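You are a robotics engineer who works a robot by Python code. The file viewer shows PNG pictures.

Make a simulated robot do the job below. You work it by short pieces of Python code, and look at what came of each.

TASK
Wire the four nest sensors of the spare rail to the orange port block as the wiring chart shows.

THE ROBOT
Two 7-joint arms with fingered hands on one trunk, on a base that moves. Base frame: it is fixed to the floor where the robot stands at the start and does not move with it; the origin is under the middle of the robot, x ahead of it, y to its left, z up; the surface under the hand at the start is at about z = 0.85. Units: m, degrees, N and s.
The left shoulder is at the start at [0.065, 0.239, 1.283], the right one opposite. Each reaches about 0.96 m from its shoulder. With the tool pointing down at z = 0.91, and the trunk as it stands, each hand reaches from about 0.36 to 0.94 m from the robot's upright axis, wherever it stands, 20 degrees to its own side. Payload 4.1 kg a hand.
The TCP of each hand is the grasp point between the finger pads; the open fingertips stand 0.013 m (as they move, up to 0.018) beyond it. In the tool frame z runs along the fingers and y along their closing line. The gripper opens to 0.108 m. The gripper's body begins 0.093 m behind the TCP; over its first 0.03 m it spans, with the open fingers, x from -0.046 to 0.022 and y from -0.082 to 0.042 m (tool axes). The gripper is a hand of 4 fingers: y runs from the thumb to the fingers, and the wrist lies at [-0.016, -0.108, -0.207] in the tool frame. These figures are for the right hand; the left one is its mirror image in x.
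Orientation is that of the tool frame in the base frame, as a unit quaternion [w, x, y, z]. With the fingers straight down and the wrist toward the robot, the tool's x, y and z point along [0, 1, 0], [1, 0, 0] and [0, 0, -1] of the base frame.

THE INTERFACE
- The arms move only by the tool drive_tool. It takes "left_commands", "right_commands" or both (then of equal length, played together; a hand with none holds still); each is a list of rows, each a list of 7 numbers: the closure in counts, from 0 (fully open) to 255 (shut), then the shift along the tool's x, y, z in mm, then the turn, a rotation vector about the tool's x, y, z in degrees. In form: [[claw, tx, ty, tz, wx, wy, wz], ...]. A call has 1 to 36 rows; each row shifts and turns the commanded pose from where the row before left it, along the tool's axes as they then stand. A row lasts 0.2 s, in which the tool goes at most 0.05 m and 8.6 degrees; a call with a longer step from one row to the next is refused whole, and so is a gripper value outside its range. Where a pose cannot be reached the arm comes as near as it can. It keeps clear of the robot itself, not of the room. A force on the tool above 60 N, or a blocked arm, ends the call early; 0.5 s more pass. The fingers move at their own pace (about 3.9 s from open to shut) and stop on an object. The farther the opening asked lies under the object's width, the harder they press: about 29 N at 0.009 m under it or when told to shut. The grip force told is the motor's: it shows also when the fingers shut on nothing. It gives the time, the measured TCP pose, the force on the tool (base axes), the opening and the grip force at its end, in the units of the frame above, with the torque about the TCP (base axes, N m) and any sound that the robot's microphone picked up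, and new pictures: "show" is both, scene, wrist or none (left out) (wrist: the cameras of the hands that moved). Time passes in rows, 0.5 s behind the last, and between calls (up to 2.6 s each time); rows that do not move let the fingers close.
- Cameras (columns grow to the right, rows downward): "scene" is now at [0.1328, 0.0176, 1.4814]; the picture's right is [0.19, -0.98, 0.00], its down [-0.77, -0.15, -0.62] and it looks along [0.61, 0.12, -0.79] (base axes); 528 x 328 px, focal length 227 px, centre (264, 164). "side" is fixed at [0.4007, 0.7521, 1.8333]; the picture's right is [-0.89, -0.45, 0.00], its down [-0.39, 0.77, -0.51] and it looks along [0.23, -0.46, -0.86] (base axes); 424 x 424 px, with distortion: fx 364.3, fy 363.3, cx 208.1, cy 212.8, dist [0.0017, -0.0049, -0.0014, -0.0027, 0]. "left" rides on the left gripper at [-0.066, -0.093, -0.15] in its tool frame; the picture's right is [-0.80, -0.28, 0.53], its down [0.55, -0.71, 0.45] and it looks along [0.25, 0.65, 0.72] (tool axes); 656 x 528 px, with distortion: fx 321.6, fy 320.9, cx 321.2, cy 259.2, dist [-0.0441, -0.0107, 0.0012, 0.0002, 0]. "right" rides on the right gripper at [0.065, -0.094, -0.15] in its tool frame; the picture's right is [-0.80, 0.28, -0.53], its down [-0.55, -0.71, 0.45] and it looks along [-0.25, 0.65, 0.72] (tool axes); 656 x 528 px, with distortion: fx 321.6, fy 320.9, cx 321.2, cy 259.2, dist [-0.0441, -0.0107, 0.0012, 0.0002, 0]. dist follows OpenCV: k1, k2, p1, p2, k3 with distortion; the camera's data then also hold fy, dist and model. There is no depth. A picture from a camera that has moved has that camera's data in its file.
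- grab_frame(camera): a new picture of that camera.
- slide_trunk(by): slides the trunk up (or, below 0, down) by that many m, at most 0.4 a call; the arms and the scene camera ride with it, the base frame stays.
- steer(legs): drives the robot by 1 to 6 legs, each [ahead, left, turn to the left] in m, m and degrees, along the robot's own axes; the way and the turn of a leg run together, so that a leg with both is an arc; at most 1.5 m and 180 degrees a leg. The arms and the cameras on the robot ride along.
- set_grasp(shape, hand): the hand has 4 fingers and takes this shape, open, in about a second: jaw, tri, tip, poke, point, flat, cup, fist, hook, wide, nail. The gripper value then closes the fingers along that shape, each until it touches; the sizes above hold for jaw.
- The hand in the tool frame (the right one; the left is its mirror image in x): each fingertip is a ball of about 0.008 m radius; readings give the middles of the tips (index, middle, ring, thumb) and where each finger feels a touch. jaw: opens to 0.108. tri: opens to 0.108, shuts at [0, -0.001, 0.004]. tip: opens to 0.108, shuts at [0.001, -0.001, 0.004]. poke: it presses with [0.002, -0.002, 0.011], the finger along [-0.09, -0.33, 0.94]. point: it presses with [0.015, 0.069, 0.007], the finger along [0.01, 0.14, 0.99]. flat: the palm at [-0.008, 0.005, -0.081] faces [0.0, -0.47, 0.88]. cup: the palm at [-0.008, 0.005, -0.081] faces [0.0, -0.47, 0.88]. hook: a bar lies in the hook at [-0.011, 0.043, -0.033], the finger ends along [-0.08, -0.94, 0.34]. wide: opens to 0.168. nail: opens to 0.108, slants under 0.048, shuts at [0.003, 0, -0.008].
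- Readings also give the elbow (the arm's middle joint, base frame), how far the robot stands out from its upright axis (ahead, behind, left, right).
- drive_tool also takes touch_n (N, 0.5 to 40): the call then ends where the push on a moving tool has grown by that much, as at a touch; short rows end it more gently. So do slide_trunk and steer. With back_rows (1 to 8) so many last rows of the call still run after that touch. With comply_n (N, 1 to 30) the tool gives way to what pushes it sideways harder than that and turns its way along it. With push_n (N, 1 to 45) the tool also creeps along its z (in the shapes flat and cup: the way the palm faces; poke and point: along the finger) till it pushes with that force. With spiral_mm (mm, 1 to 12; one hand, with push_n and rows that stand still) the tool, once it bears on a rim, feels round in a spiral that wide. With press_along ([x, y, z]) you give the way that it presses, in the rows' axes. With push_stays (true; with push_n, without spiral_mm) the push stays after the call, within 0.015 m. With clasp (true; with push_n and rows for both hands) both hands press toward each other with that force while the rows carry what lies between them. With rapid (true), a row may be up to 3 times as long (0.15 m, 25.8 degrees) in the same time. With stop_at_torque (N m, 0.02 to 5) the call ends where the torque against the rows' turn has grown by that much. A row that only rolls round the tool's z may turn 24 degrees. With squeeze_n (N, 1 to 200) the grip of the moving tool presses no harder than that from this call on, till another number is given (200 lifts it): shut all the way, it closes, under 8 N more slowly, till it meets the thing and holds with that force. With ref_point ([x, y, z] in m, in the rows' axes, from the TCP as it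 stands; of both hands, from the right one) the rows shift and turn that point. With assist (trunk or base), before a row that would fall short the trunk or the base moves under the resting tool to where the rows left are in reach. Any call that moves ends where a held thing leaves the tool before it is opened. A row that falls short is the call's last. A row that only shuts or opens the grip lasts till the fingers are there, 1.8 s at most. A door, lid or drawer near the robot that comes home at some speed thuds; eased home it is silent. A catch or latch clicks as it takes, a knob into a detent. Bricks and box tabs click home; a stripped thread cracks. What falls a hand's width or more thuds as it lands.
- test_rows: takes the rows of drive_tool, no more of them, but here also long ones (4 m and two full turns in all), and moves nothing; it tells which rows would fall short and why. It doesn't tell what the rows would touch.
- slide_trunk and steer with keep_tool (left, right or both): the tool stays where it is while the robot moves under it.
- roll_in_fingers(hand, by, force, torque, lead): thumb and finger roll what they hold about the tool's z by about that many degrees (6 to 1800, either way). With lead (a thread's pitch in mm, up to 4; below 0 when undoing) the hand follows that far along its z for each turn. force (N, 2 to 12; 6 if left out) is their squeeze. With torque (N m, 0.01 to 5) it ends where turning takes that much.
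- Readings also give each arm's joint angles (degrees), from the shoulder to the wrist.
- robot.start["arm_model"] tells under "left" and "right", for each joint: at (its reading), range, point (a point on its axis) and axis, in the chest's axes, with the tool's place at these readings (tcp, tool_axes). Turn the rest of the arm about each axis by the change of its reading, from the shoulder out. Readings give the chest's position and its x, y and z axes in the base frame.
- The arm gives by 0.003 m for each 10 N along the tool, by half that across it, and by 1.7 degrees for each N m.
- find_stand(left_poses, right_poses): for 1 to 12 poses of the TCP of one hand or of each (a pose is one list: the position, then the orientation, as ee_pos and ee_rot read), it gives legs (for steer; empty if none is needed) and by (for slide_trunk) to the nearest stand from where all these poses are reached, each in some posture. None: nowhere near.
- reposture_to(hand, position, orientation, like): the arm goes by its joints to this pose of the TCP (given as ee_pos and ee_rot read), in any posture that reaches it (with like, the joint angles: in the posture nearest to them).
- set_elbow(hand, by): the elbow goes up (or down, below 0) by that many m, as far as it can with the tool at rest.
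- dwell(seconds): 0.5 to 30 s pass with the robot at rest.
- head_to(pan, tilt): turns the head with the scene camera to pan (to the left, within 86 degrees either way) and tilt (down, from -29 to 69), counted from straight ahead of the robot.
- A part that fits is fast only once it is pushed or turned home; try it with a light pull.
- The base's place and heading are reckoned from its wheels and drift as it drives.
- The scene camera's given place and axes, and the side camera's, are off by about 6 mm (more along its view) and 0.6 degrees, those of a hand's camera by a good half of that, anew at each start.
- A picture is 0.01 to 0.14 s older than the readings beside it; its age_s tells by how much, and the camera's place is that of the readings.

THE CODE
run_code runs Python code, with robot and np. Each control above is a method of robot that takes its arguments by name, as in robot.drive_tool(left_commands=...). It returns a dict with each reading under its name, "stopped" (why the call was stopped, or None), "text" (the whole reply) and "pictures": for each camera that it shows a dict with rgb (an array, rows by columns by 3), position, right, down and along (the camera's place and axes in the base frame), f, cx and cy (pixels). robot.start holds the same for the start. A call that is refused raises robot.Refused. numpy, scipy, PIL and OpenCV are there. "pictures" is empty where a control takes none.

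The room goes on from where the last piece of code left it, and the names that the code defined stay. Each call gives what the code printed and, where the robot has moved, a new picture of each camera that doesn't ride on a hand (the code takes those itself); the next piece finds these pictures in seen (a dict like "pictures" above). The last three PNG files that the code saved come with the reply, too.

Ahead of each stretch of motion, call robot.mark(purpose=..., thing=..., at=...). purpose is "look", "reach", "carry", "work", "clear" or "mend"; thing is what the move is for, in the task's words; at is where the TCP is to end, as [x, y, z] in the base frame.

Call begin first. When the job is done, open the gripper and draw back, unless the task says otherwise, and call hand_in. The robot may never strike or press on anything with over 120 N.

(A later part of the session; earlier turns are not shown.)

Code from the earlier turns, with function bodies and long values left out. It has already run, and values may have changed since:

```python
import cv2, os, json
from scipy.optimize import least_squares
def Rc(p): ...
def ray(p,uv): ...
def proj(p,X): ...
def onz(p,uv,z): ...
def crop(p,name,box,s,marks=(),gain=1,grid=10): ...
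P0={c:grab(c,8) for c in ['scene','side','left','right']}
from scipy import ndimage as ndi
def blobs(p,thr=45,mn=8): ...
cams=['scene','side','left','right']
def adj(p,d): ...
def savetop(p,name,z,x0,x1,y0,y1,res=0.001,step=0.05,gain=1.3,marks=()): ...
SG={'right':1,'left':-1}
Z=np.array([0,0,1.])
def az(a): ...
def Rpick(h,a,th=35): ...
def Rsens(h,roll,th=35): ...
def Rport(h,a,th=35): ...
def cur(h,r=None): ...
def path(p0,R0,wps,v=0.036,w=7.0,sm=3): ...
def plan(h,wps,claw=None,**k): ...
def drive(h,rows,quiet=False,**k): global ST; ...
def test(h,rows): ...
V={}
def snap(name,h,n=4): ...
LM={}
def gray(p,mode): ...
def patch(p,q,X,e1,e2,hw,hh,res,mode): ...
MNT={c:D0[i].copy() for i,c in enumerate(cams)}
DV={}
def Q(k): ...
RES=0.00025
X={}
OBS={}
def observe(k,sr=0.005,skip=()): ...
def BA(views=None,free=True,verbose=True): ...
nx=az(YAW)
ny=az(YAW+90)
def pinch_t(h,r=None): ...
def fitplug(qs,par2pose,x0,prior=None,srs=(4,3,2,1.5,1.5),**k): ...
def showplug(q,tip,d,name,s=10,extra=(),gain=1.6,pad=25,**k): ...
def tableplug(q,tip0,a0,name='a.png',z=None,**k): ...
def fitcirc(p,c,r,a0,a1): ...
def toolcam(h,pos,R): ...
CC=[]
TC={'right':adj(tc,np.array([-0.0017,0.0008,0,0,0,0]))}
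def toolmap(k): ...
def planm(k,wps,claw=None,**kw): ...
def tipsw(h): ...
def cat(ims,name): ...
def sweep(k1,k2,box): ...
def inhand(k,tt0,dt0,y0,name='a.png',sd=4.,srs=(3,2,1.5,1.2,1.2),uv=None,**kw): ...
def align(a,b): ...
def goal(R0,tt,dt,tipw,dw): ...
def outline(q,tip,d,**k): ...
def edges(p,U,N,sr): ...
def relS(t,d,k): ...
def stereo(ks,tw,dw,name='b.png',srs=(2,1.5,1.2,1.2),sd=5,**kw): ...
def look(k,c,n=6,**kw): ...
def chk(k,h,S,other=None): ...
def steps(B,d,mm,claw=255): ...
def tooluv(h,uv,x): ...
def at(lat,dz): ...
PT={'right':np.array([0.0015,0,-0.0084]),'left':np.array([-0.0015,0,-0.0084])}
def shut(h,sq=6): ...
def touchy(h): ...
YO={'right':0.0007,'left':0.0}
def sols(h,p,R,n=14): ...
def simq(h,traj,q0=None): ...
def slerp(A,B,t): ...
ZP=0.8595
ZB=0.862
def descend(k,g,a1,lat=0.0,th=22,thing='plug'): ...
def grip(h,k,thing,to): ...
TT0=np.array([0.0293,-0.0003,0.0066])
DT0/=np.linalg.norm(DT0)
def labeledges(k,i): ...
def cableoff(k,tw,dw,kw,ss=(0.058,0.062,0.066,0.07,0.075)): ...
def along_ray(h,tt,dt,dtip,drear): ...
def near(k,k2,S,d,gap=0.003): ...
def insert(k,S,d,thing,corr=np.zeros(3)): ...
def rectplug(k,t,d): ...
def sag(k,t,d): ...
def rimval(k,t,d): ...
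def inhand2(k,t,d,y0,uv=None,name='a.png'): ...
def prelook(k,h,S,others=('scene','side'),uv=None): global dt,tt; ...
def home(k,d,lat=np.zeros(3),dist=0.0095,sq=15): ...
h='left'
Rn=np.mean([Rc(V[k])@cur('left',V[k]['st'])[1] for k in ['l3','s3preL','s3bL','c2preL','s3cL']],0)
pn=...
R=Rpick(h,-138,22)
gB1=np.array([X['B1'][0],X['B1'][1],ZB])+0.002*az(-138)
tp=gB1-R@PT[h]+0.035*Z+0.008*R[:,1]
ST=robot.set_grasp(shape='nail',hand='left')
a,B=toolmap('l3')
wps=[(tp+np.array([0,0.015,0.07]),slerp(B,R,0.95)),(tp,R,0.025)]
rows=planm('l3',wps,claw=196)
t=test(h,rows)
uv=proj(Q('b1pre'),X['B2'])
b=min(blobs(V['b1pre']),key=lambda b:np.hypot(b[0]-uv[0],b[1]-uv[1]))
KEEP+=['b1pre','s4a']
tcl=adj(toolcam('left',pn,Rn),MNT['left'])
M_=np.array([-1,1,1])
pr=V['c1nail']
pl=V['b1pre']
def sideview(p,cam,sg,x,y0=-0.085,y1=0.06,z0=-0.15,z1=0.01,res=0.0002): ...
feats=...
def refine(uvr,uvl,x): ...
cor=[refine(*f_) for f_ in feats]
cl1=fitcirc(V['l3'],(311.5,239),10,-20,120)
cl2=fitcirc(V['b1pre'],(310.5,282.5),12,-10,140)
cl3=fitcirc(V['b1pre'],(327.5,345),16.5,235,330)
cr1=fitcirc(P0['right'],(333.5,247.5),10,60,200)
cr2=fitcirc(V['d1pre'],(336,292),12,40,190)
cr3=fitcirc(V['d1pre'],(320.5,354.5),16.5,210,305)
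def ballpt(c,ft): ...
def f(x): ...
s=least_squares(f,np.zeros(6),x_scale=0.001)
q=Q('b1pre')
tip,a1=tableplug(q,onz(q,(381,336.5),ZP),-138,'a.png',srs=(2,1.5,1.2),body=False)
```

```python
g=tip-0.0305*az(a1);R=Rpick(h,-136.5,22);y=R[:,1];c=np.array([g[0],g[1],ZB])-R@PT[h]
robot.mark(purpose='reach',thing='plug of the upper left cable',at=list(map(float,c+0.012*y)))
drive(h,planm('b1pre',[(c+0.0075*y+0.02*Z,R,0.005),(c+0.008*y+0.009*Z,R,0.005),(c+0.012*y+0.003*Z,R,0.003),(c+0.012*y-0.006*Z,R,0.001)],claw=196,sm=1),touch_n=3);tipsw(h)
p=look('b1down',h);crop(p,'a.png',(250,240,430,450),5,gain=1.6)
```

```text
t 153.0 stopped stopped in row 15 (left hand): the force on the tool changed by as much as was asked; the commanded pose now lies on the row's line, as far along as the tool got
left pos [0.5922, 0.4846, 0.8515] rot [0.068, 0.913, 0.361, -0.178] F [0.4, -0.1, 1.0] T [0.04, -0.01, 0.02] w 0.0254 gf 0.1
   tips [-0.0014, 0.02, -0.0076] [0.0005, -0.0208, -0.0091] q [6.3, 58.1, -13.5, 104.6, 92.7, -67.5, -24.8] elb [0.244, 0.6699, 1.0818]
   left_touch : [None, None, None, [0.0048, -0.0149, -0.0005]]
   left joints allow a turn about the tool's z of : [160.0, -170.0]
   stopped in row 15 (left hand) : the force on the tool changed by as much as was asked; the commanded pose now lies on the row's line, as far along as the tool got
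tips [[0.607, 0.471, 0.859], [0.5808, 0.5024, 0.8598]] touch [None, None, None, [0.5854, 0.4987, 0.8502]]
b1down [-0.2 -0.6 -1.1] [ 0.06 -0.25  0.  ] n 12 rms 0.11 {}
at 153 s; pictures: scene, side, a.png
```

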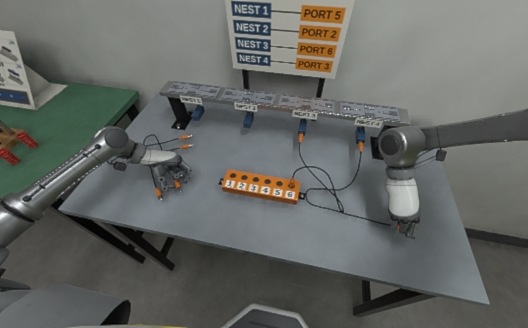

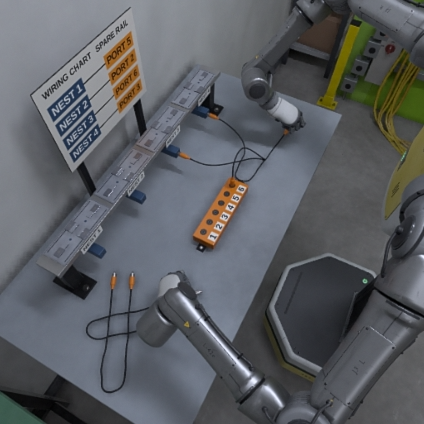

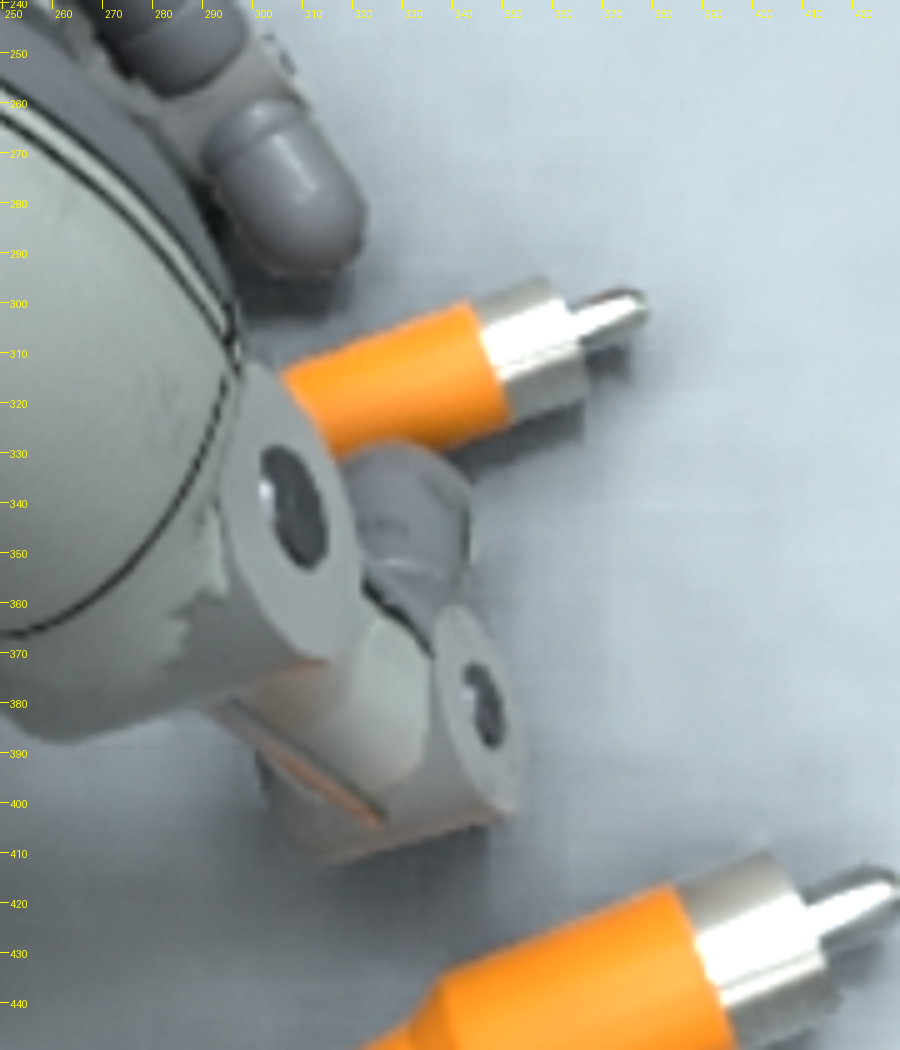

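```python
grip(h,'b1','plug for the nest 2 sensor',X['S2']-0.05*nx)
YO['left']=0.0005
tt,dt=inhand2('b1lift',TT0*M_+0.002*DT0*M_,DT0*M_,touchy(h)+YO[h])
observe('b1grip');BA(['b1grip'],free=False);a,B=toolmap('b1grip')
tip,a1=tableplug(Q('b1grip'),a+B@tt,-136.5,'c.png',srs=(2,1.5,1.2));print('from table',(B.T@(tip-a)).round(4),(B.T@az(a1)).round(3));rimval('b1grip',B.T@(tip-a),B.T@az(a1))
a,B=toolmap('b1lift')
for roll in(45,30,15):
    tp,R=goal(Rsens(h,roll,22),tt,dt,X['S2']-0.02*nx,nx)
    wps=[(np.array([0.62,0.39,0.935]),slerp(B,R,0.4)),(tp-0.035*nx+np.array([0,0.008,0.012]),slerp(B,R,0.92)),(tp,R),(tp+0.032*nx,R)]
    print(roll);t=test(h,planm('b1lift',wps,v=0.022,w=7));simq(h,path(a,B,wps))
```

```text
t 154.9 stopped None
left pos [0.5916, 0.483, 0.8501] rot [0.068, 0.913, 0.361, -0.178] F [0.8, -0.6, 3.6] T [-0.01, 0.02, 0.01] w 0.0121 gf 6.8
   tips [-0.0019, 0.0126, -0.0084] [-0.0019, -0.0122, -0.0094] q [6.2, 58.0, -13.5, 104.5, 92.7, -67.4, -24.9] elb [0.2403, 0.6706, 1.0785]
   left_mean force : [-0.03, -0.02, 2.4]
   left_touch : [[-0.0006, 0.0082, -0.0063], None, None, [0.0002, -0.0062, -0.0073]]
   right_mean force : [0.16, 0.02, 0.13]
   left joints allow a turn about the tool's z of : [160.0, -170.0]
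tips [[0.6012, 0.4747, 0.8585], [0.5846, 0.4931, 0.8596]] touch [[0.5985, 0.4782, 0.8561], None, None, [0.5895, 0.4895, 0.8568]]
t 156.6 stopped None
left pos [0.5926, 0.4825, 0.8806] rot [0.068, 0.913, 0.361, -0.178] F [0.4, -0.2, -0.2] T [-0.01, 0.01, 0.0] w 0.0122 gf 3.0
   tips [-0.0024, 0.0137, -0.0081] [-0.0012, -0.0126, -0.0088] q [6.3, 60.4, -11.6, 107.7, 94.3, -68.5, -21.8] elb [0.2433, 0.6802, 1.0973]
   left_touch : [[-0.0022, 0.0082, -0.0067], None, None, [-0.0011, -0.0062, -0.0079]]
   left joints allow a turn about the tool's z of : [160.0, -170.0]
tips [[0.6026, 0.473, 0.889], [0.5856, 0.4932, 0.8893]] touch [[0.5986, 0.4768, 0.8876], None, None, [0.5898, 0.4883, 0.8884]]
b1lift [-1.  -0.3 -0.3] [ 0.06 -0.12 -0.03] n 14 rms 0.12 {}
in hand tip [-0.0306  0.0008  0.0077] d [-0.93  -0.022  0.366] pitch 21.5 yaw -1.3 s 0.0327 axis off [0.0016 0.0009 0.0042] rms 0.28
   rim -0.037 (less bias -0.087) model -0.048 res 0.039
in hand tip [-0.0302  0.0014  0.0085] d [-0.918 -0.002  0.397] pitch 23.4 yaw -0.1 s 0.0328 axis off [0.0017 0.0009 0.0039] rms 0.26
   rim -0.043 (less bias -0.093) model -0.086 res 0.036
in hand tip [-0.0302  0.0016  0.0088] d [-0.915  0.002  0.403] pitch 23.7 yaw 0.1 s 0.0329 axis off [0.0018 0.0009 0.004 ] rms 0.25
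b1grip [-0.4 -0.  -0.9] [ 0.11 -0.17  0.01] n 12 rms 0.13 {'P5': [0.6, 0.1]}
plug tip [0.566  0.4604 0.8595] az -133.9 rms 0.30
from table [-0.0316  0.0025  0.0066] [-0.925  0.054  0.377]
   rim -0.038 (less bias -0.088) model -0.101 res 0.009
45
25 rows: every row is in reach
left fingertips at the last pose, as now bent (base frame): [[0.822, 0.326, 0.913], [0.792, 0.344, 0.954], [0.772, 0.343, 0.956], [0.82, 0.307, 0.932]]
   q [ 32.  22. -19.  96.  29. -97. 136.] elb,wr [[0.42, 0.46, 1.0], [0.72, 0.36, 1.13]] min elbow z 0.98
30
25 rows: every row is in reach
left fingertips at the last pose, as now bent (base frame): [[0.822, 0.327, 0.916], [0.792, 0.334, 0.96], [0.771, 0.332, 0.962], [0.82, 0.304, 0.93]]
   q [  33.   14.  -20.   92.   10. -104.  129.] elb,wr [[0.43, 0.41, 0.99], [0.72, 0.31, 1.13]] min elbow z 0.96
15
25 rows: every row is in reach
left fingertips at the last pose, as now bent (base frame): [[0.822, 0.327, 0.92], [0.791, 0.322, 0.964], [0.771, 0.319, 0.965], [0.82, 0.301, 0.927]]
   q [  34.    7.  -21.   86.  -10. -106.  121.] elb,wr [[0.43, 0.36, 0.99], [0.72, 0.26, 1.12]] min elbow z 0.95
at 157 s; pictures: scene, side, b.png, a.png, c.png
```

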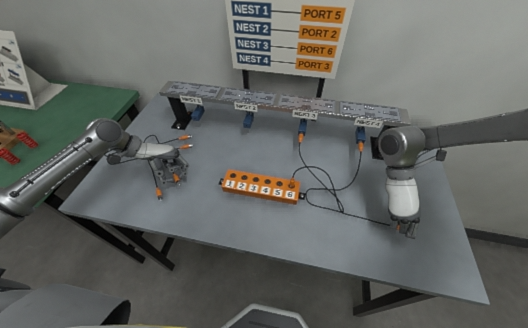

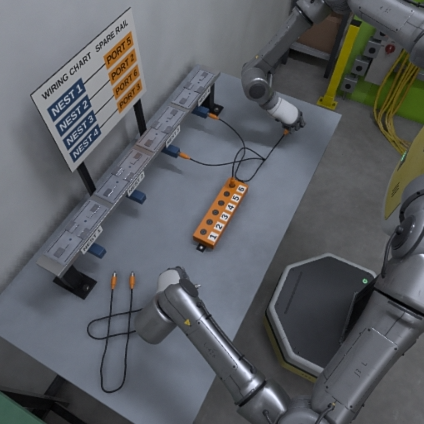

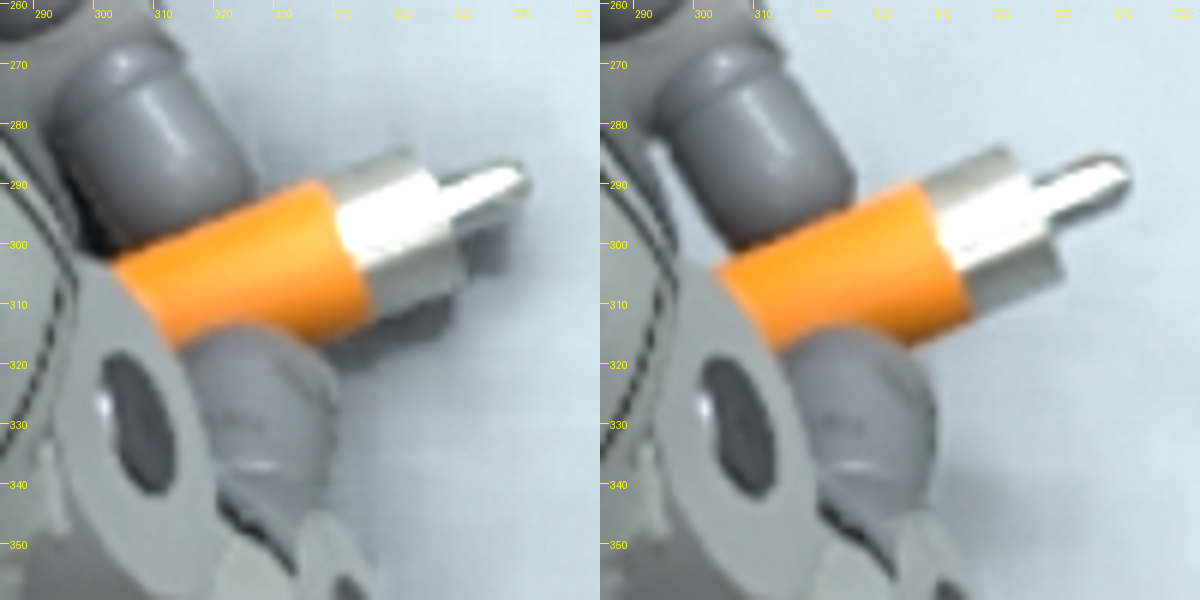

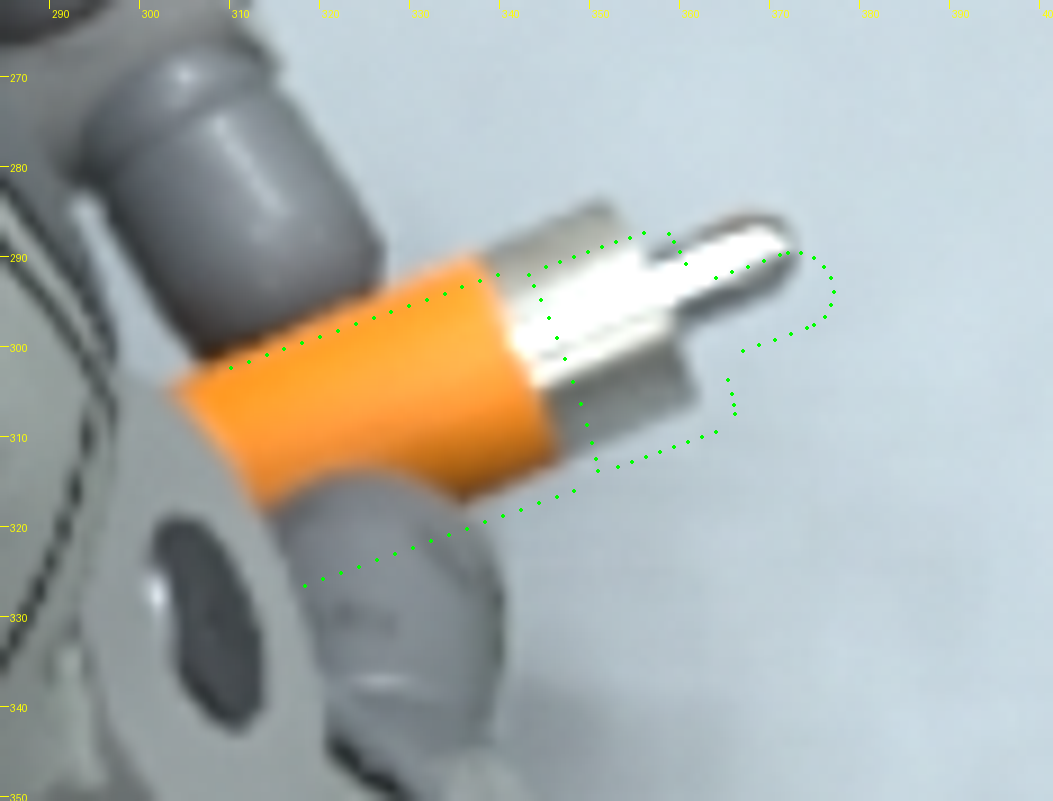

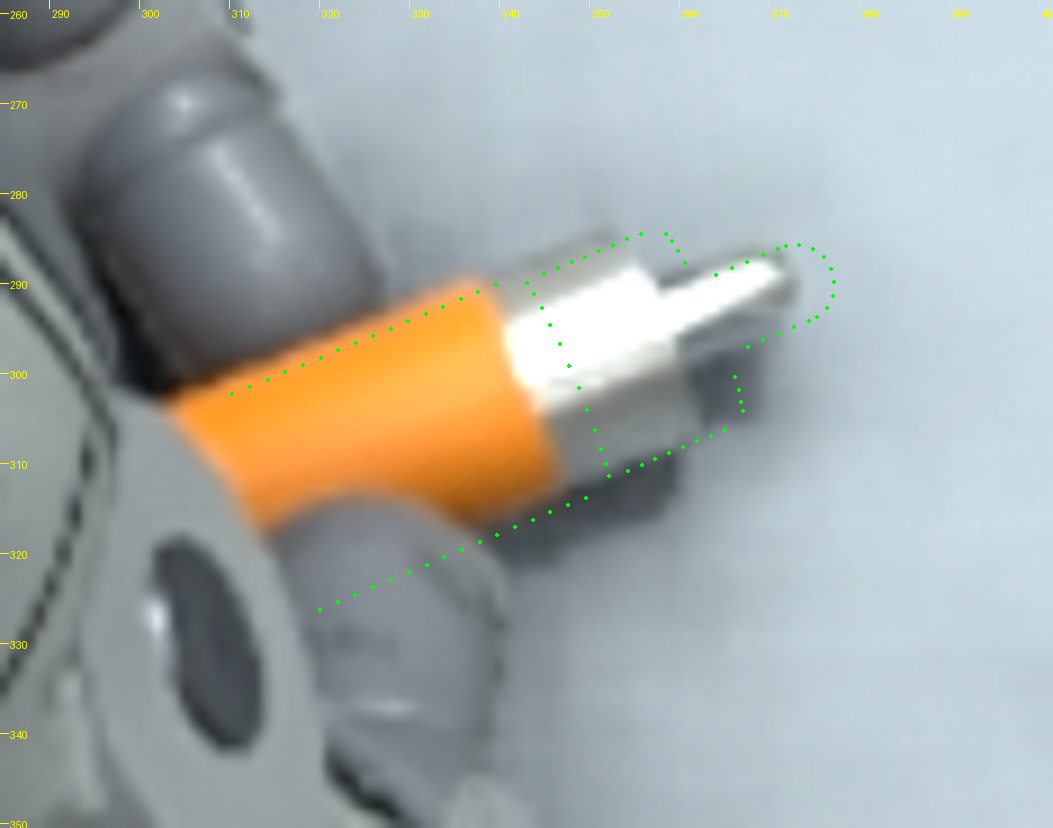

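```python
a,B=toolmap('b1grip');q=Q('b1grip')
tip,a1=tableplug(q,onz(q,(372.7,288.3),ZP),-132,None,srs=(1.5,1.2,1.0));tT,dT=B.T@(tip-a),B.T@az(a1);pt=pinch_t(h,V['b1grip']['st'])
print('from table',tT.round(4),dT.round(3),'axis',(tT-((tT-pt)@dT)*dT).round(4));rimval('b1grip',tT,dT)
_inh=inhand
def inhand2(k,t,d,y0,uv=None,name='a.png',wr=1.0):
    h=V[k]['h'];t,d=inhand(k,t,d,y0,sd=1,uv=uv,name=None,srs=(2,1.5,1.2,1.0))
    e=rimval(k,t,d)*wr;t,d=along_ray(h,t,d,0.03*e,-0.03*e);t,d=inhand(k,t,d,y0,sd=0.6,srs=(1.2,1.0,1.0),name=name);rimval(k,t,d)
    return t,d
tt,dt=inhand2('b1lift',None,dT,touchy(h)+YO[h],uv=(372.8,287.6))
a,B=toolmap('b1lift');tp,R=goal(Rsens(h,45,22),tt,dt,X['S2']-0.02*nx,nx)
wps=[(a+np.array([0,-0.012,0.015]),slerp(B,R,0.04),0.008),(np.array([0.62,0.39,0.935]),slerp(B,R,0.4)),(tp-0.035*nx+np.array([0,0.008,0.012]),slerp(B,R,0.92)),(tp,R)]
robot.mark(purpose='carry',thing='plug for the nest 2 sensor',at=list(map(float,tp)))
drive(h,planm('b1lift',wps,v=0.022,w=7),squeeze_n=12);tipsw(h)
prelook('s2a',h,'S2')
```

```text
plug tip [0.5682 0.461  0.8595] az -131.6 rms 0.20
from table [-0.0298  0.0035  0.0059] [-0.922  0.093  0.376] axis [-0.0007  0.0006 -0.006 ]
   rim -0.043 (less bias -0.093) model -0.111 res 0.021
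in hand tip [-0.0298  0.0047  0.0077] d [-0.923  0.101  0.371] pitch 21.9 yaw 5.8 s 0.0322 axis off [0.0018 0.0009 0.0042] rms 0.21
   rim -0.070 (less bias -0.120) model -0.114 res 0.035
in hand tip [-0.0297  0.0049  0.008 ] d [-0.921  0.105  0.375] pitch 22.2 yaw 6.0 s 0.0323 axis off [0.0018 0.0009 0.0043] rms 0.20
   rim -0.069 (less bias -0.119) model -0.120 res 0.035
t 162.6 stopped None
left pos [0.7911, 0.3101, 0.9168] rot [0.197, -0.018, 0.901, -0.385] F [-1.0, 0.2, 0.5] T [0.0, 0.0, 0.02] w 0.0103 gf 5.4
   tips [-0.0032, 0.0127, -0.0085] [-0.0014, -0.0118, -0.0088] q [26.8, 24.0, -19.8, 103.9, 29.2, -95.0, 132.7] elb [0.3853, 0.4793, 0.9862]
   left_touch : [[-0.0024, 0.0074, -0.0074], None, None, [-0.001, -0.0059, -0.0069]]
   left joints allow a turn about the tool's z of : [360.0, -50.0]
tips [[0.7924, 0.3255, 0.9143], [0.7877, 0.3081, 0.9311]] touch [[0.7915, 0.3208, 0.9171], None, None, [0.7888, 0.3109, 0.9256]]
s2a [-2.1  3.3 -0.8] [ 0.16 -0.05 -0.06] n 4 rms 0.09 {}
['P2', 'N2', 'LA2', 'LB2']
in hand tip [-0.0285  0.0044  0.0076] d [-0.92   0.102  0.378] pitch 22.4 yaw 5.8 s 0.0307 axis off [0.002  0.0008 0.0047] rms 0.24
   rim -0.074 (less bias -0.124) model -0.114 res 0.049
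in hand tip [-0.0284  0.0045  0.0079] d [-0.916  0.106  0.387] pitch 22.9 yaw 6.1 s 0.0307 axis off [0.002  0.0008 0.0046] rms 0.23
   rim -0.075 (less bias -0.125) model -0.124 res 0.049
tip rel S2 (along,left,up) mm [-1.837e+01  8.200e-01  1.000e-02] dir [ 1.     0.001 -0.001]
s2ascene [-0.1  0.1  0.5] [0.04 0.01 0.  ] n 11 rms 0.09 {}
s2ascene cable offset mm [2.31, 1.97, 1.96, 2.54, 2.38] sensitivity 0.55
s2aside [0.  0.1 0.1] [ 0.02 -0.    0.01] n 5 rms 0.03 {}
s2aside cable offset mm [-66.11, 1.48, -2.45, -9.44, 5.92] sensitivity 0.20
at 166 s; pictures: scene, side, c.png, a.png, b.png
```

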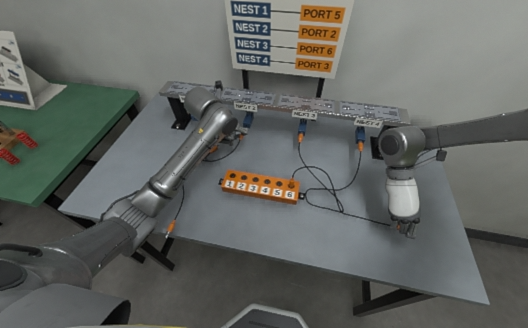

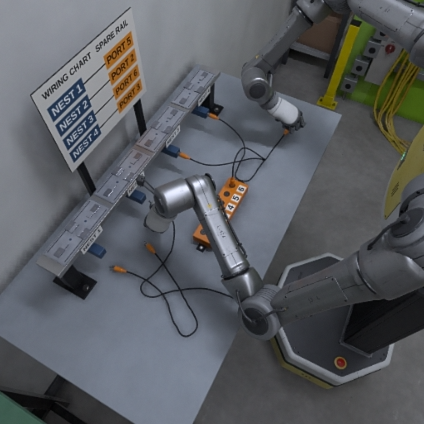

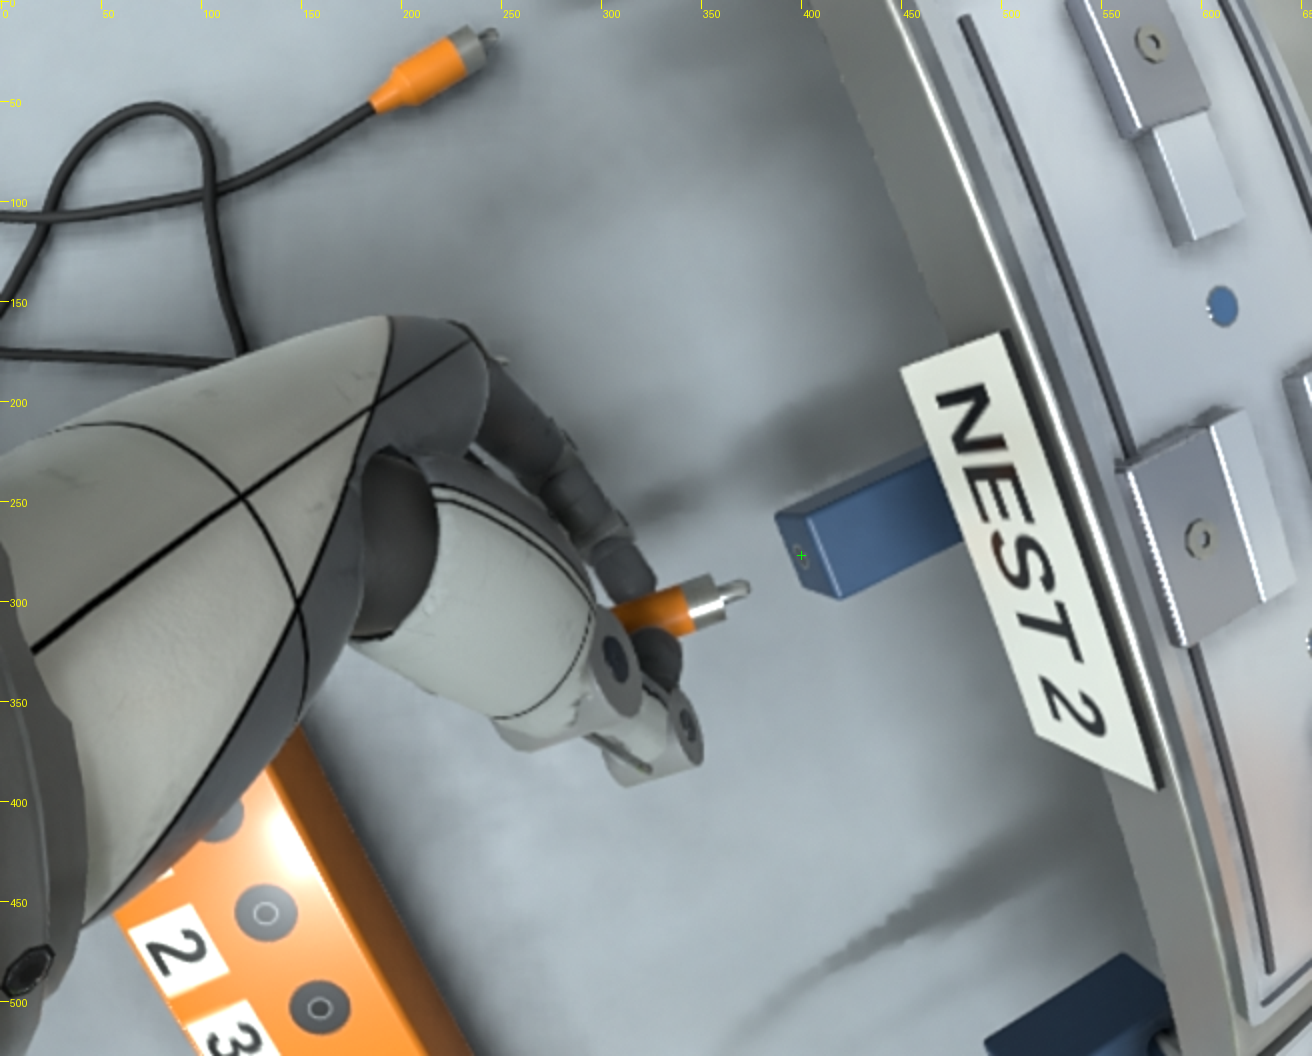

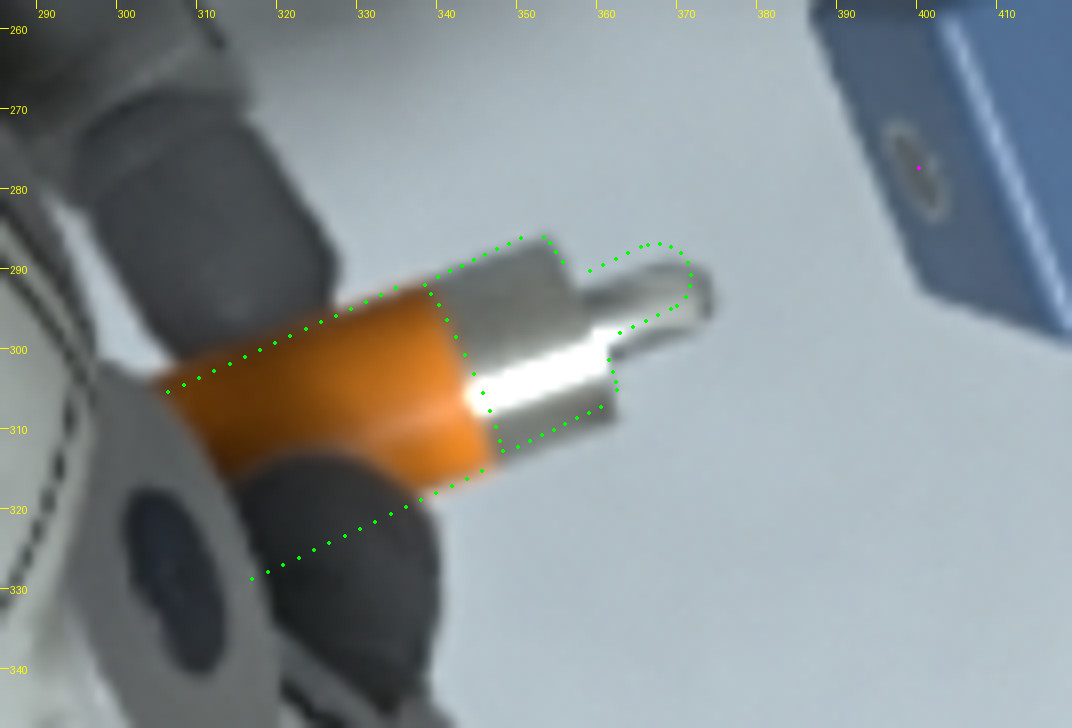

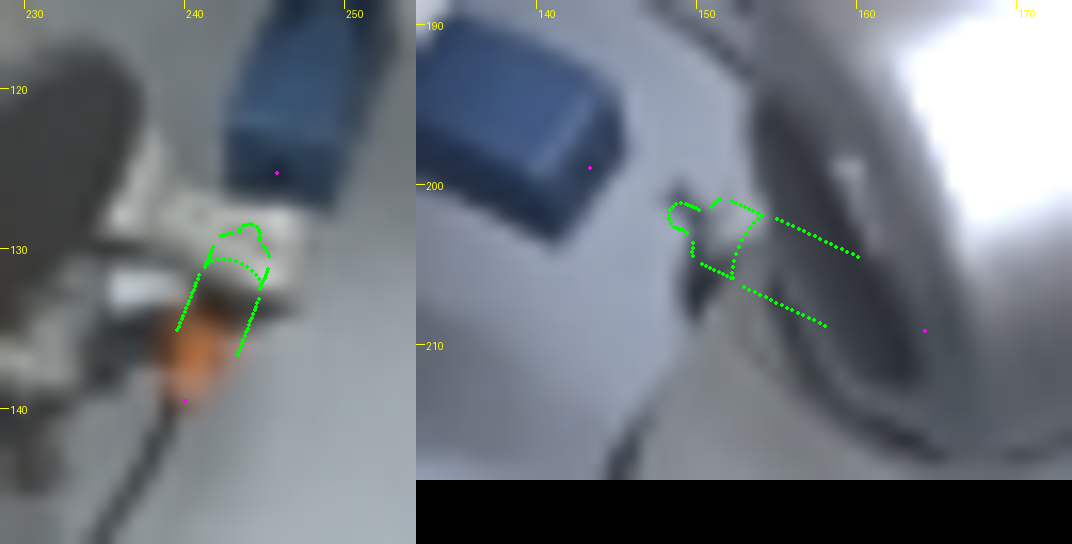

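```python
cat([savetop(Q(k),None,0.857,0.36,0.9,0.25,0.75,res=0.0006) for k in['s2ascene','s2aside']],'b.png')
crop(V['s2ascene'],'a.png',(140,170,220,250),11,gain=1.5)
crop(V['s2a'],'c.png',(0,0,270,200),5,gain=1.9,grid=20)
```

```text
at 166 s; pictures: b.png, a.png, c.png
```

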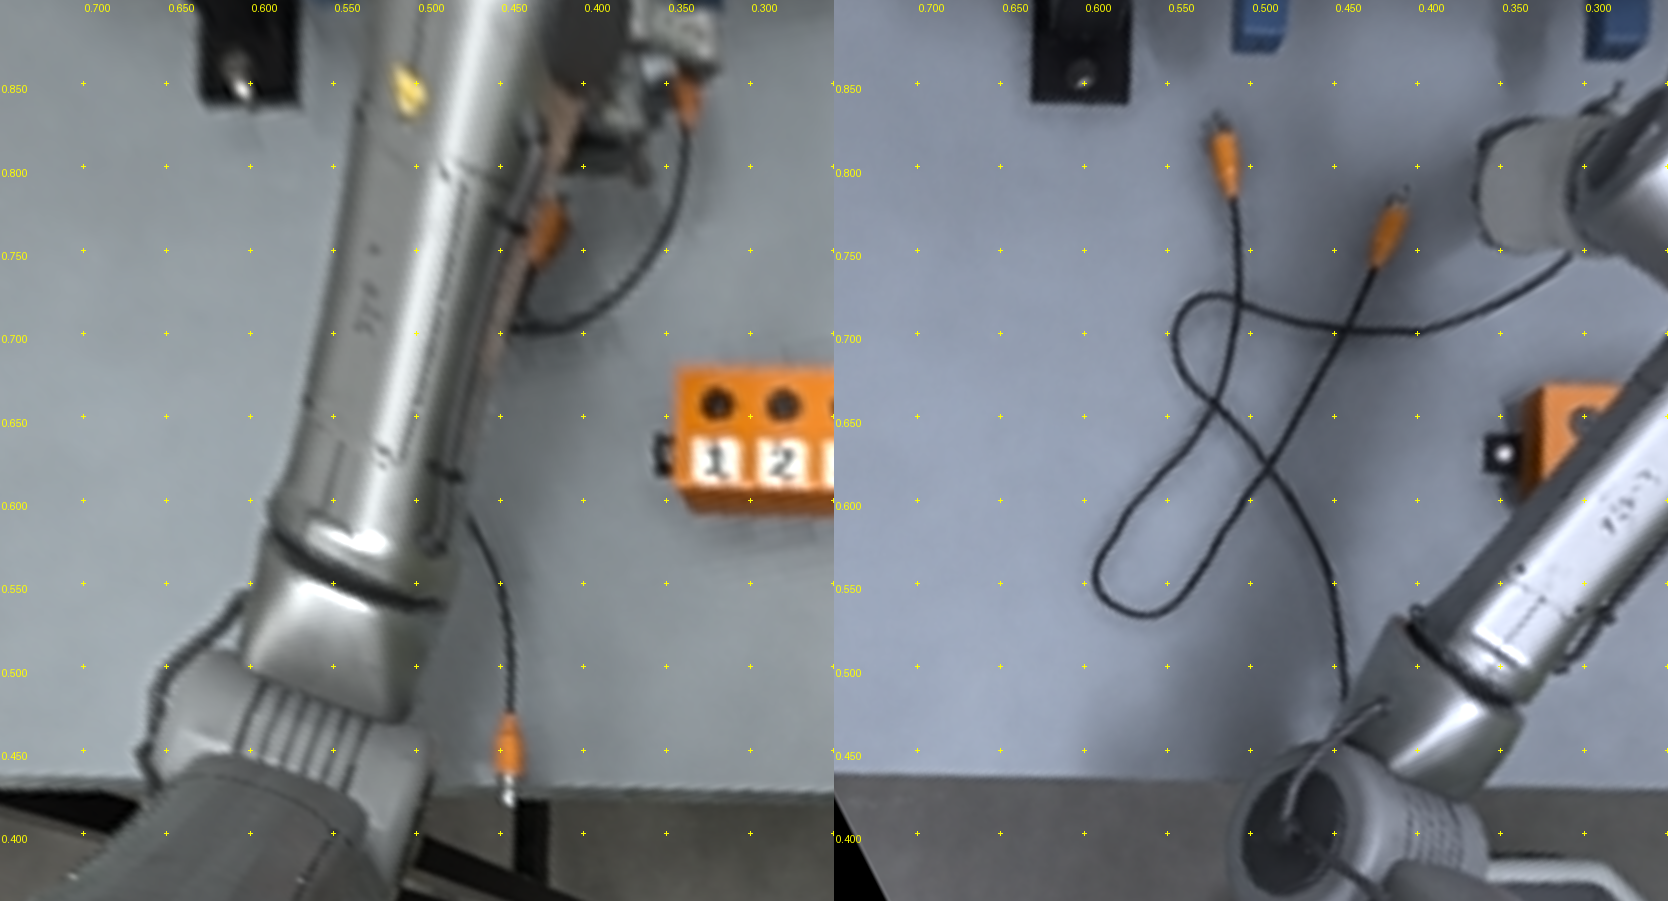

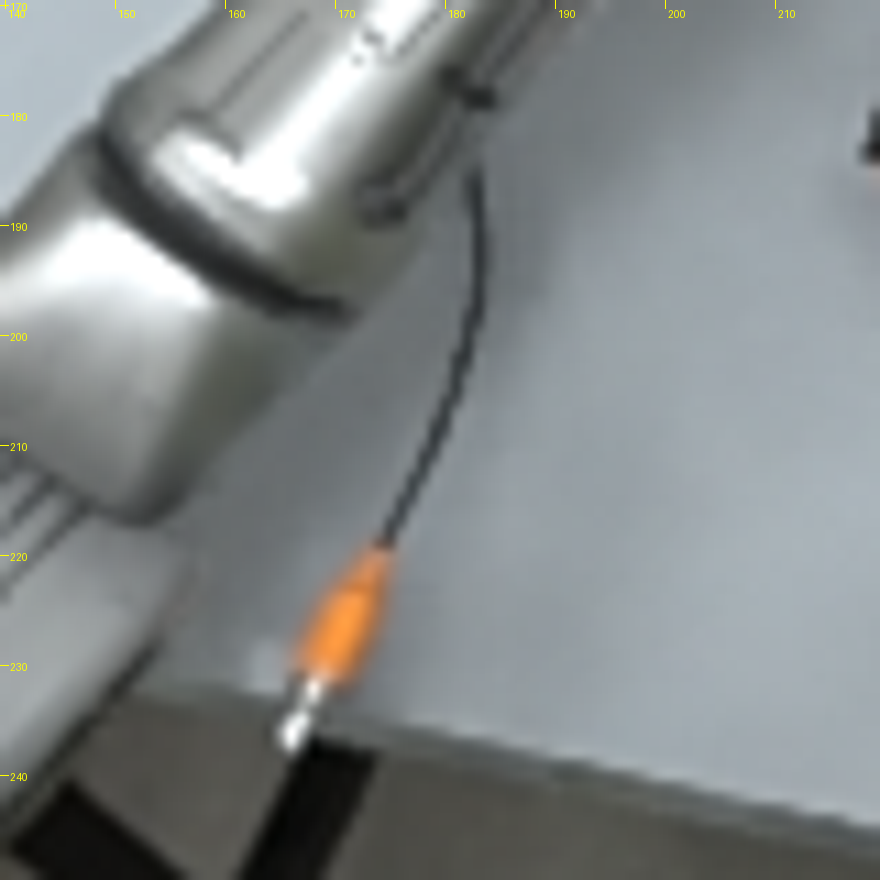

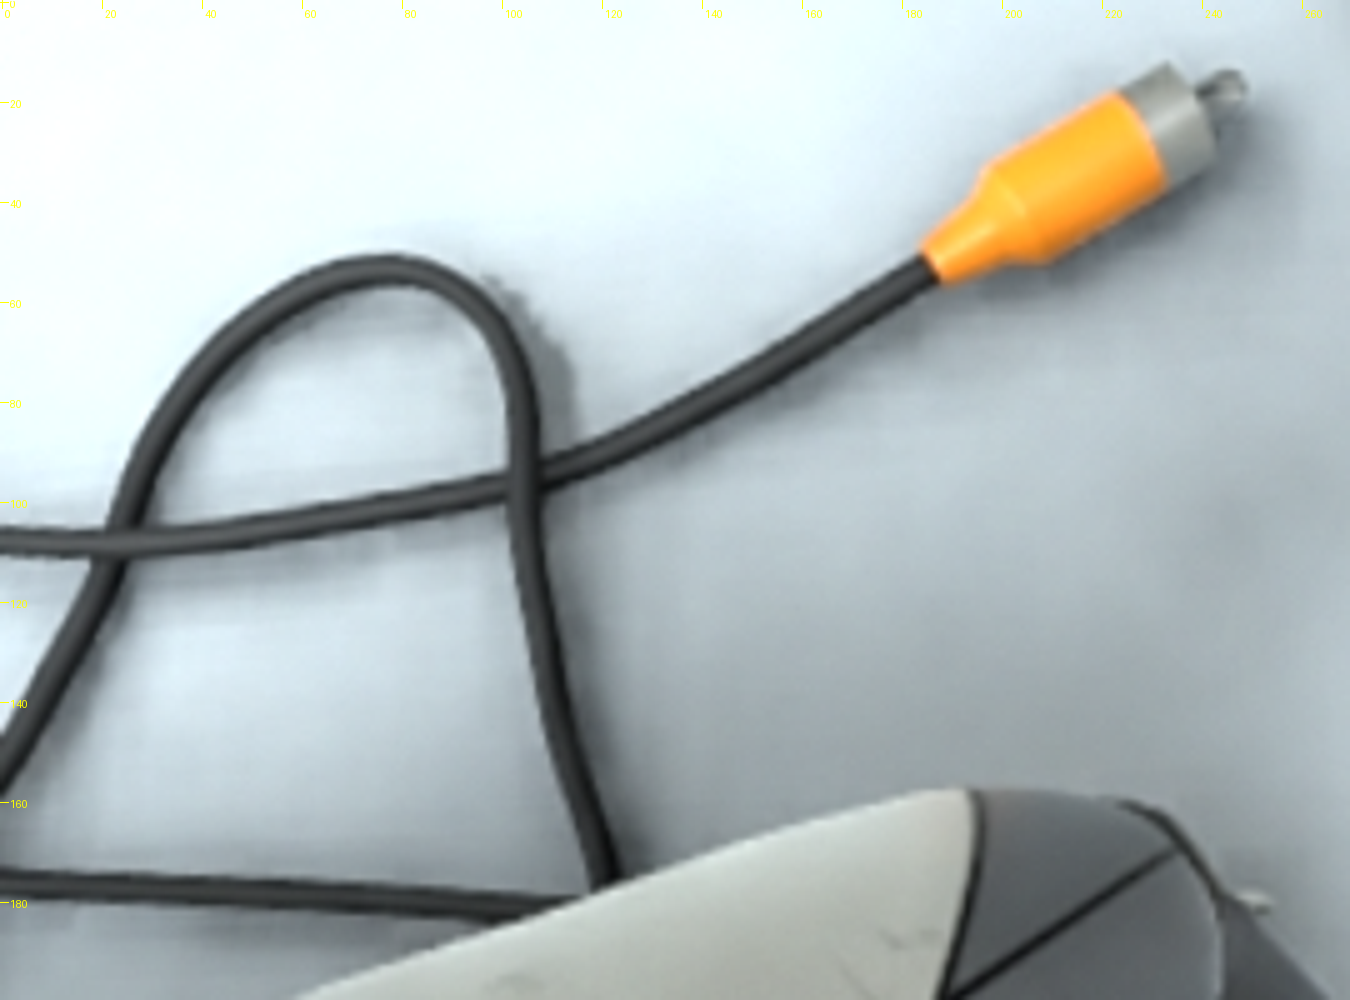

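```python
def seed(h,uvtip,uvmid,y0,s=0.031):
    # initial pose from the pin's end and a point on the axis between the fingertips
    o,v=ray(TC[h],uvmid);c=o+v*(y0-o[1])/v[1];o,v2=ray(TC[h],uvtip)
    n=np.array([-SG[h]*np.sin(np.radians(21.5)),0,np.cos(np.radians(21.5))]);t=o+v2*((c-o)@n)/(v2@n);d=t-c;return t,d/np.linalg.norm(d)
tt,dt=seed(h,(374.6,292.3),(322,311),touchy(h)+YO[h])
prelook('s2a2',h,'S2',others=('scene',));os.remove('c.png')
print(V['s2a2']['position'],V['s2a']['position'],toolmap('s2a2')[0]-cur(h)[0]);labeledges('s2a2',2)
```

```text
s2a2 [-2.1  3.3 -0.9] [ 0.15 -0.06 -0.05] n 4 rms 0.09 {}
['P2', 'N2', 'LA2', 'LB2']
in hand tip [-0.0291  0.0008  0.0058] d [-0.933 -0.014  0.361] pitch 21.1 yaw -0.8 s 0.0302 axis off [0.0014 0.0008 0.0036] rms 0.25
   rim -0.032 (less bias -0.082) model -0.035 res 0.036
in hand tip [-0.0286  0.0015  0.007 ] d [-0.918  0.011  0.396] pitch 23.3 yaw 0.6 s 0.0303 axis off [0.0016 0.0008 0.0037] rms 0.24
   rim -0.030 (less bias -0.080) model -0.080 res 0.037
tip rel S2 (along,left,up) mm [-18.83  -0.66   2.73] dir [ 0.996 -0.071  0.061]
s2a2scene [-0.1  0.1  0.5] [0.04 0.01 0.  ] n 11 rms 0.09 {}
s2a2scene cable offset mm [-0.06, -0.61, -0.23, -0.4, -0.24] sensitivity 0.58
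[0.7852 0.3617 1.0984] [0.7852 0.3617 1.0985] [-0.00121814  0.00024986  0.00307014]
s2a2 label l,r,top,bot mm -40.0 40.5 -14.5 14.0
at 166 s; pictures: a.png, b.png
```

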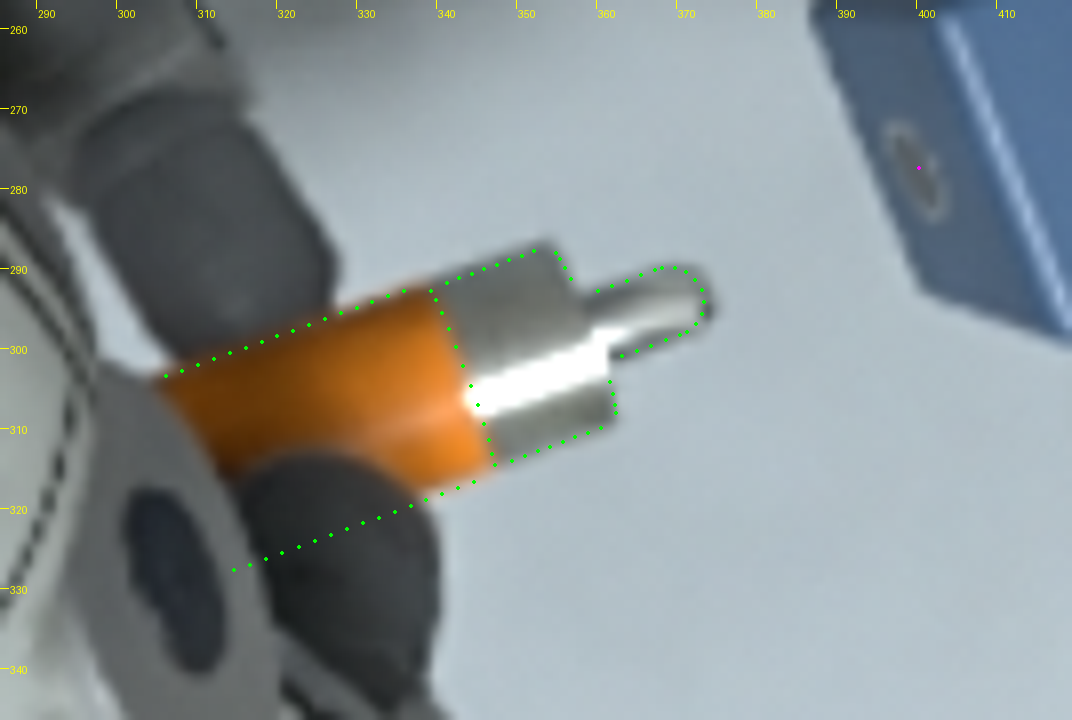

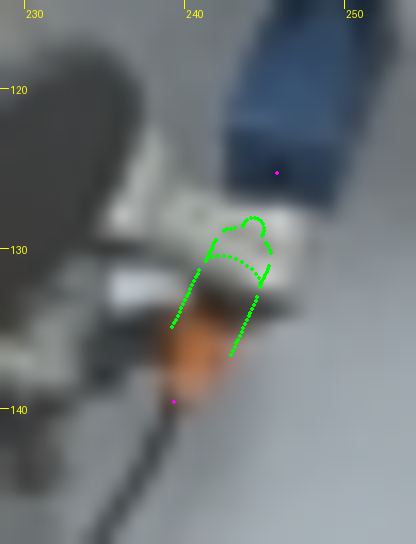

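```python
def pnp(k,sp=0.003,sa=0.2):
    kk=list(OBS[k]);M=MNT[V[k]['h']]
    def f(d):
        r=[d[:3]/sp,d[3:]/np.radians(sa)]
        if kk:
            e=(proj(adj(adj(V[k],d),M),np.array([X[a] for a in kk])).reshape(-1,2)-np.array([OBS[k][a] for a in kk]))/0.15
            nn=np.linalg.norm(e,axis=1,keepdims=True)+1e-9;r.append((e/nn*np.sqrt(9*np.log1p(nn**2/9))).ravel())
        return np.concatenate(r)
    s=least_squares(f,DV.get(k,np.zeros(6)),x_scale=0.001);DV[k]=s.x
    print(k,(s.x[:3]*1000).round(1),np.degrees(s.x[3:]).round(2),kk,'rms %.2f'%(np.sqrt((s.fun[6:]**2).mean())*0.15 if kk else 0))
def labelcorners(k,i):
    # lower and upper corners of a nest label, as extra landmarks
    c=(X['LA%d'%i]*0.157+X['LB%d'%i]*0.843);q=Q(k)
    im=patch(V[k],q,c,-ny,-Z,200,80,RES,'l')
    def pk(g,lo,hi):
        j=lo+g[lo:hi].argmax();w=np.maximum(g[j-3:j+4]-0.3*g[j],0);return (w*np.arange(j-3,j+4)).sum()/w.sum()
    g=np.gradient(ndi.gaussian_filter1d(im[60:100].mean(0),1));l=pk(g,25,55);r_=pk(-g,345,375)
    for nm,u,u0,sl in(('E%dl'%i,l,-0.04,slice(45,60)),('E%dr'%i,r_,0.0401,slice(342,355))):
        g=np.gradient(ndi.gaussian_filter1d(im[:,sl].mean(1),1));v=(pk(g,5,45)+pk(-g,120,155))/2
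        X[nm]=c-ny*u0+Z*0.000125;OBS[k][nm]=proj(q,c-ny*(u-200)*RES-Z*(v-80)*RES)
OBS['s2a2']['S2']=np.array([400,277.9]);labelcorners('s2a2',2);pnp('s2a2')
tt=tt+0.0006*dt
a,B=toolmap('s2a2');relS(a+B@tt,B@dt,'S2')
tp,R=goal(B,tt,dt,X['S2']-0.004*nx,nx)
drive(h,planm('s2a2',[(tp,R)],v=0.006,sm=2),squeeze_n=12.5);tipsw(h)
def look(k,c,n=6,lab=None,**kw):
    p=snap(k,c,n);observe(k,0.006,**kw)
    if c in('scene','side'): BA([k],free=False,verbose=False);return p
    pnp(k,sp=0.003 if len(OBS[k])>1 else 0.0012)
    if lab and 'LA%d'%lab in OBS[k]: labelcorners(k,lab);pnp(k)
    return p
def prelook(k,h,S,others=('scene','side'),uv=None,wr=1.0):
    global tt,dt
    p=look(k,h,lab=int(S[1]) if S[0]=='S' else None)
    tt,dt=inhand2(k,tt,dt,touchy(h)+YO[h],uv=uv,wr=wr)
    a,B=toolmap(k);tw=a+B@tt;dw=B@dt;relS(tw,dw,S)
    showplug(Q(k),tw,dw,'a.png',s=8,pad=20,extra=[proj(Q(k),X[S])])
    for c in others: look(k+c,c,10);cableoff(k+c,tw,dw,k)
    if others: cat([showplug(Q(k+c),tw,dw,None,s=16 if c in('scene','side') else 9,pad=10,extra=[proj(Q(k+c),tw-0.055*dw),proj(Q(k+c),X[S])]) for c in others],'b.png')
prelook('s2b',h,'S2',others=('scene',),wr=0.5)
```

```text
s2a2 [-1.7  3.4 -0.8] [ 0.07  0.08 -0.01] ['P2', 'N2', 'LA2', 'LB2', 'S2', 'E2l', 'E2r'] rms 0.20
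tip rel S2 (along,left,up) mm [-18.17  -0.58   2.53] dir [ 0.996 -0.071  0.059]
t 168.0 stopped None
left pos [0.8052, 0.3079, 0.9167] rot [0.185, -0.06, 0.907, -0.374] F [-0.9, -0.4, -0.2] T [0.02, -0.01, 0.02] w 0.0096 gf 5.6
   tips [-0.0032, 0.0127, -0.0085] [-0.0014, -0.0118, -0.0088] q [30.0, 22.4, -19.9, 99.7, 28.8, -97.9, 136.0] elb [0.4057, 0.4671, 0.9925]
   left_touch : [[-0.0012, 0.0088, -0.0069], None, None, [-0.0011, -0.0053, -0.0066]]
   left joints allow a turn about the tool's z of : [360.0, -50.0]
tips [[0.8053, 0.3233, 0.9143], [0.8028, 0.3056, 0.9311]] touch [[0.8039, 0.319, 0.9154], None, None, [0.8036, 0.3087, 0.925]]
s2b [-0.6  3.1  0.6] [-0.03 -0.1   0.04] ['P2', 'P3', 'LA2', 'LB2'] rms 0.09
s2b [-0.3  3.2  0.7] [-0.12  0.02  0.09] ['P2', 'P3', 'LA2', 'LB2', 'E2l', 'E2r'] rms 0.15
in hand tip [-0.0282  0.0026  0.0085] d [-0.92   0.012  0.393] pitch 23.1 yaw 0.7 s 0.0305 axis off [0.0022 0.0018 0.0051] rms 0.25
   rim -0.015 (less bias -0.065) model -0.078 res 0.018
in hand tip [-0.0283  0.0025  0.0083] d [-0.922  0.009  0.386] pitch 22.7 yaw 0.5 s 0.0305 axis off [0.0022 0.0018 0.0052] rms 0.24
   rim -0.015 (less bias -0.065) model -0.071 res 0.018
tip rel S2 (along,left,up) mm [-4.36 -0.34 -1.44] dir [1.    0.004 0.01 ]
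s2bscene cable offset mm [0.97, 0.91, 1.59, 1.65, 2.15] sensitivity 0.53
at 174 s; pictures: scene, side, a.png, b.png
```

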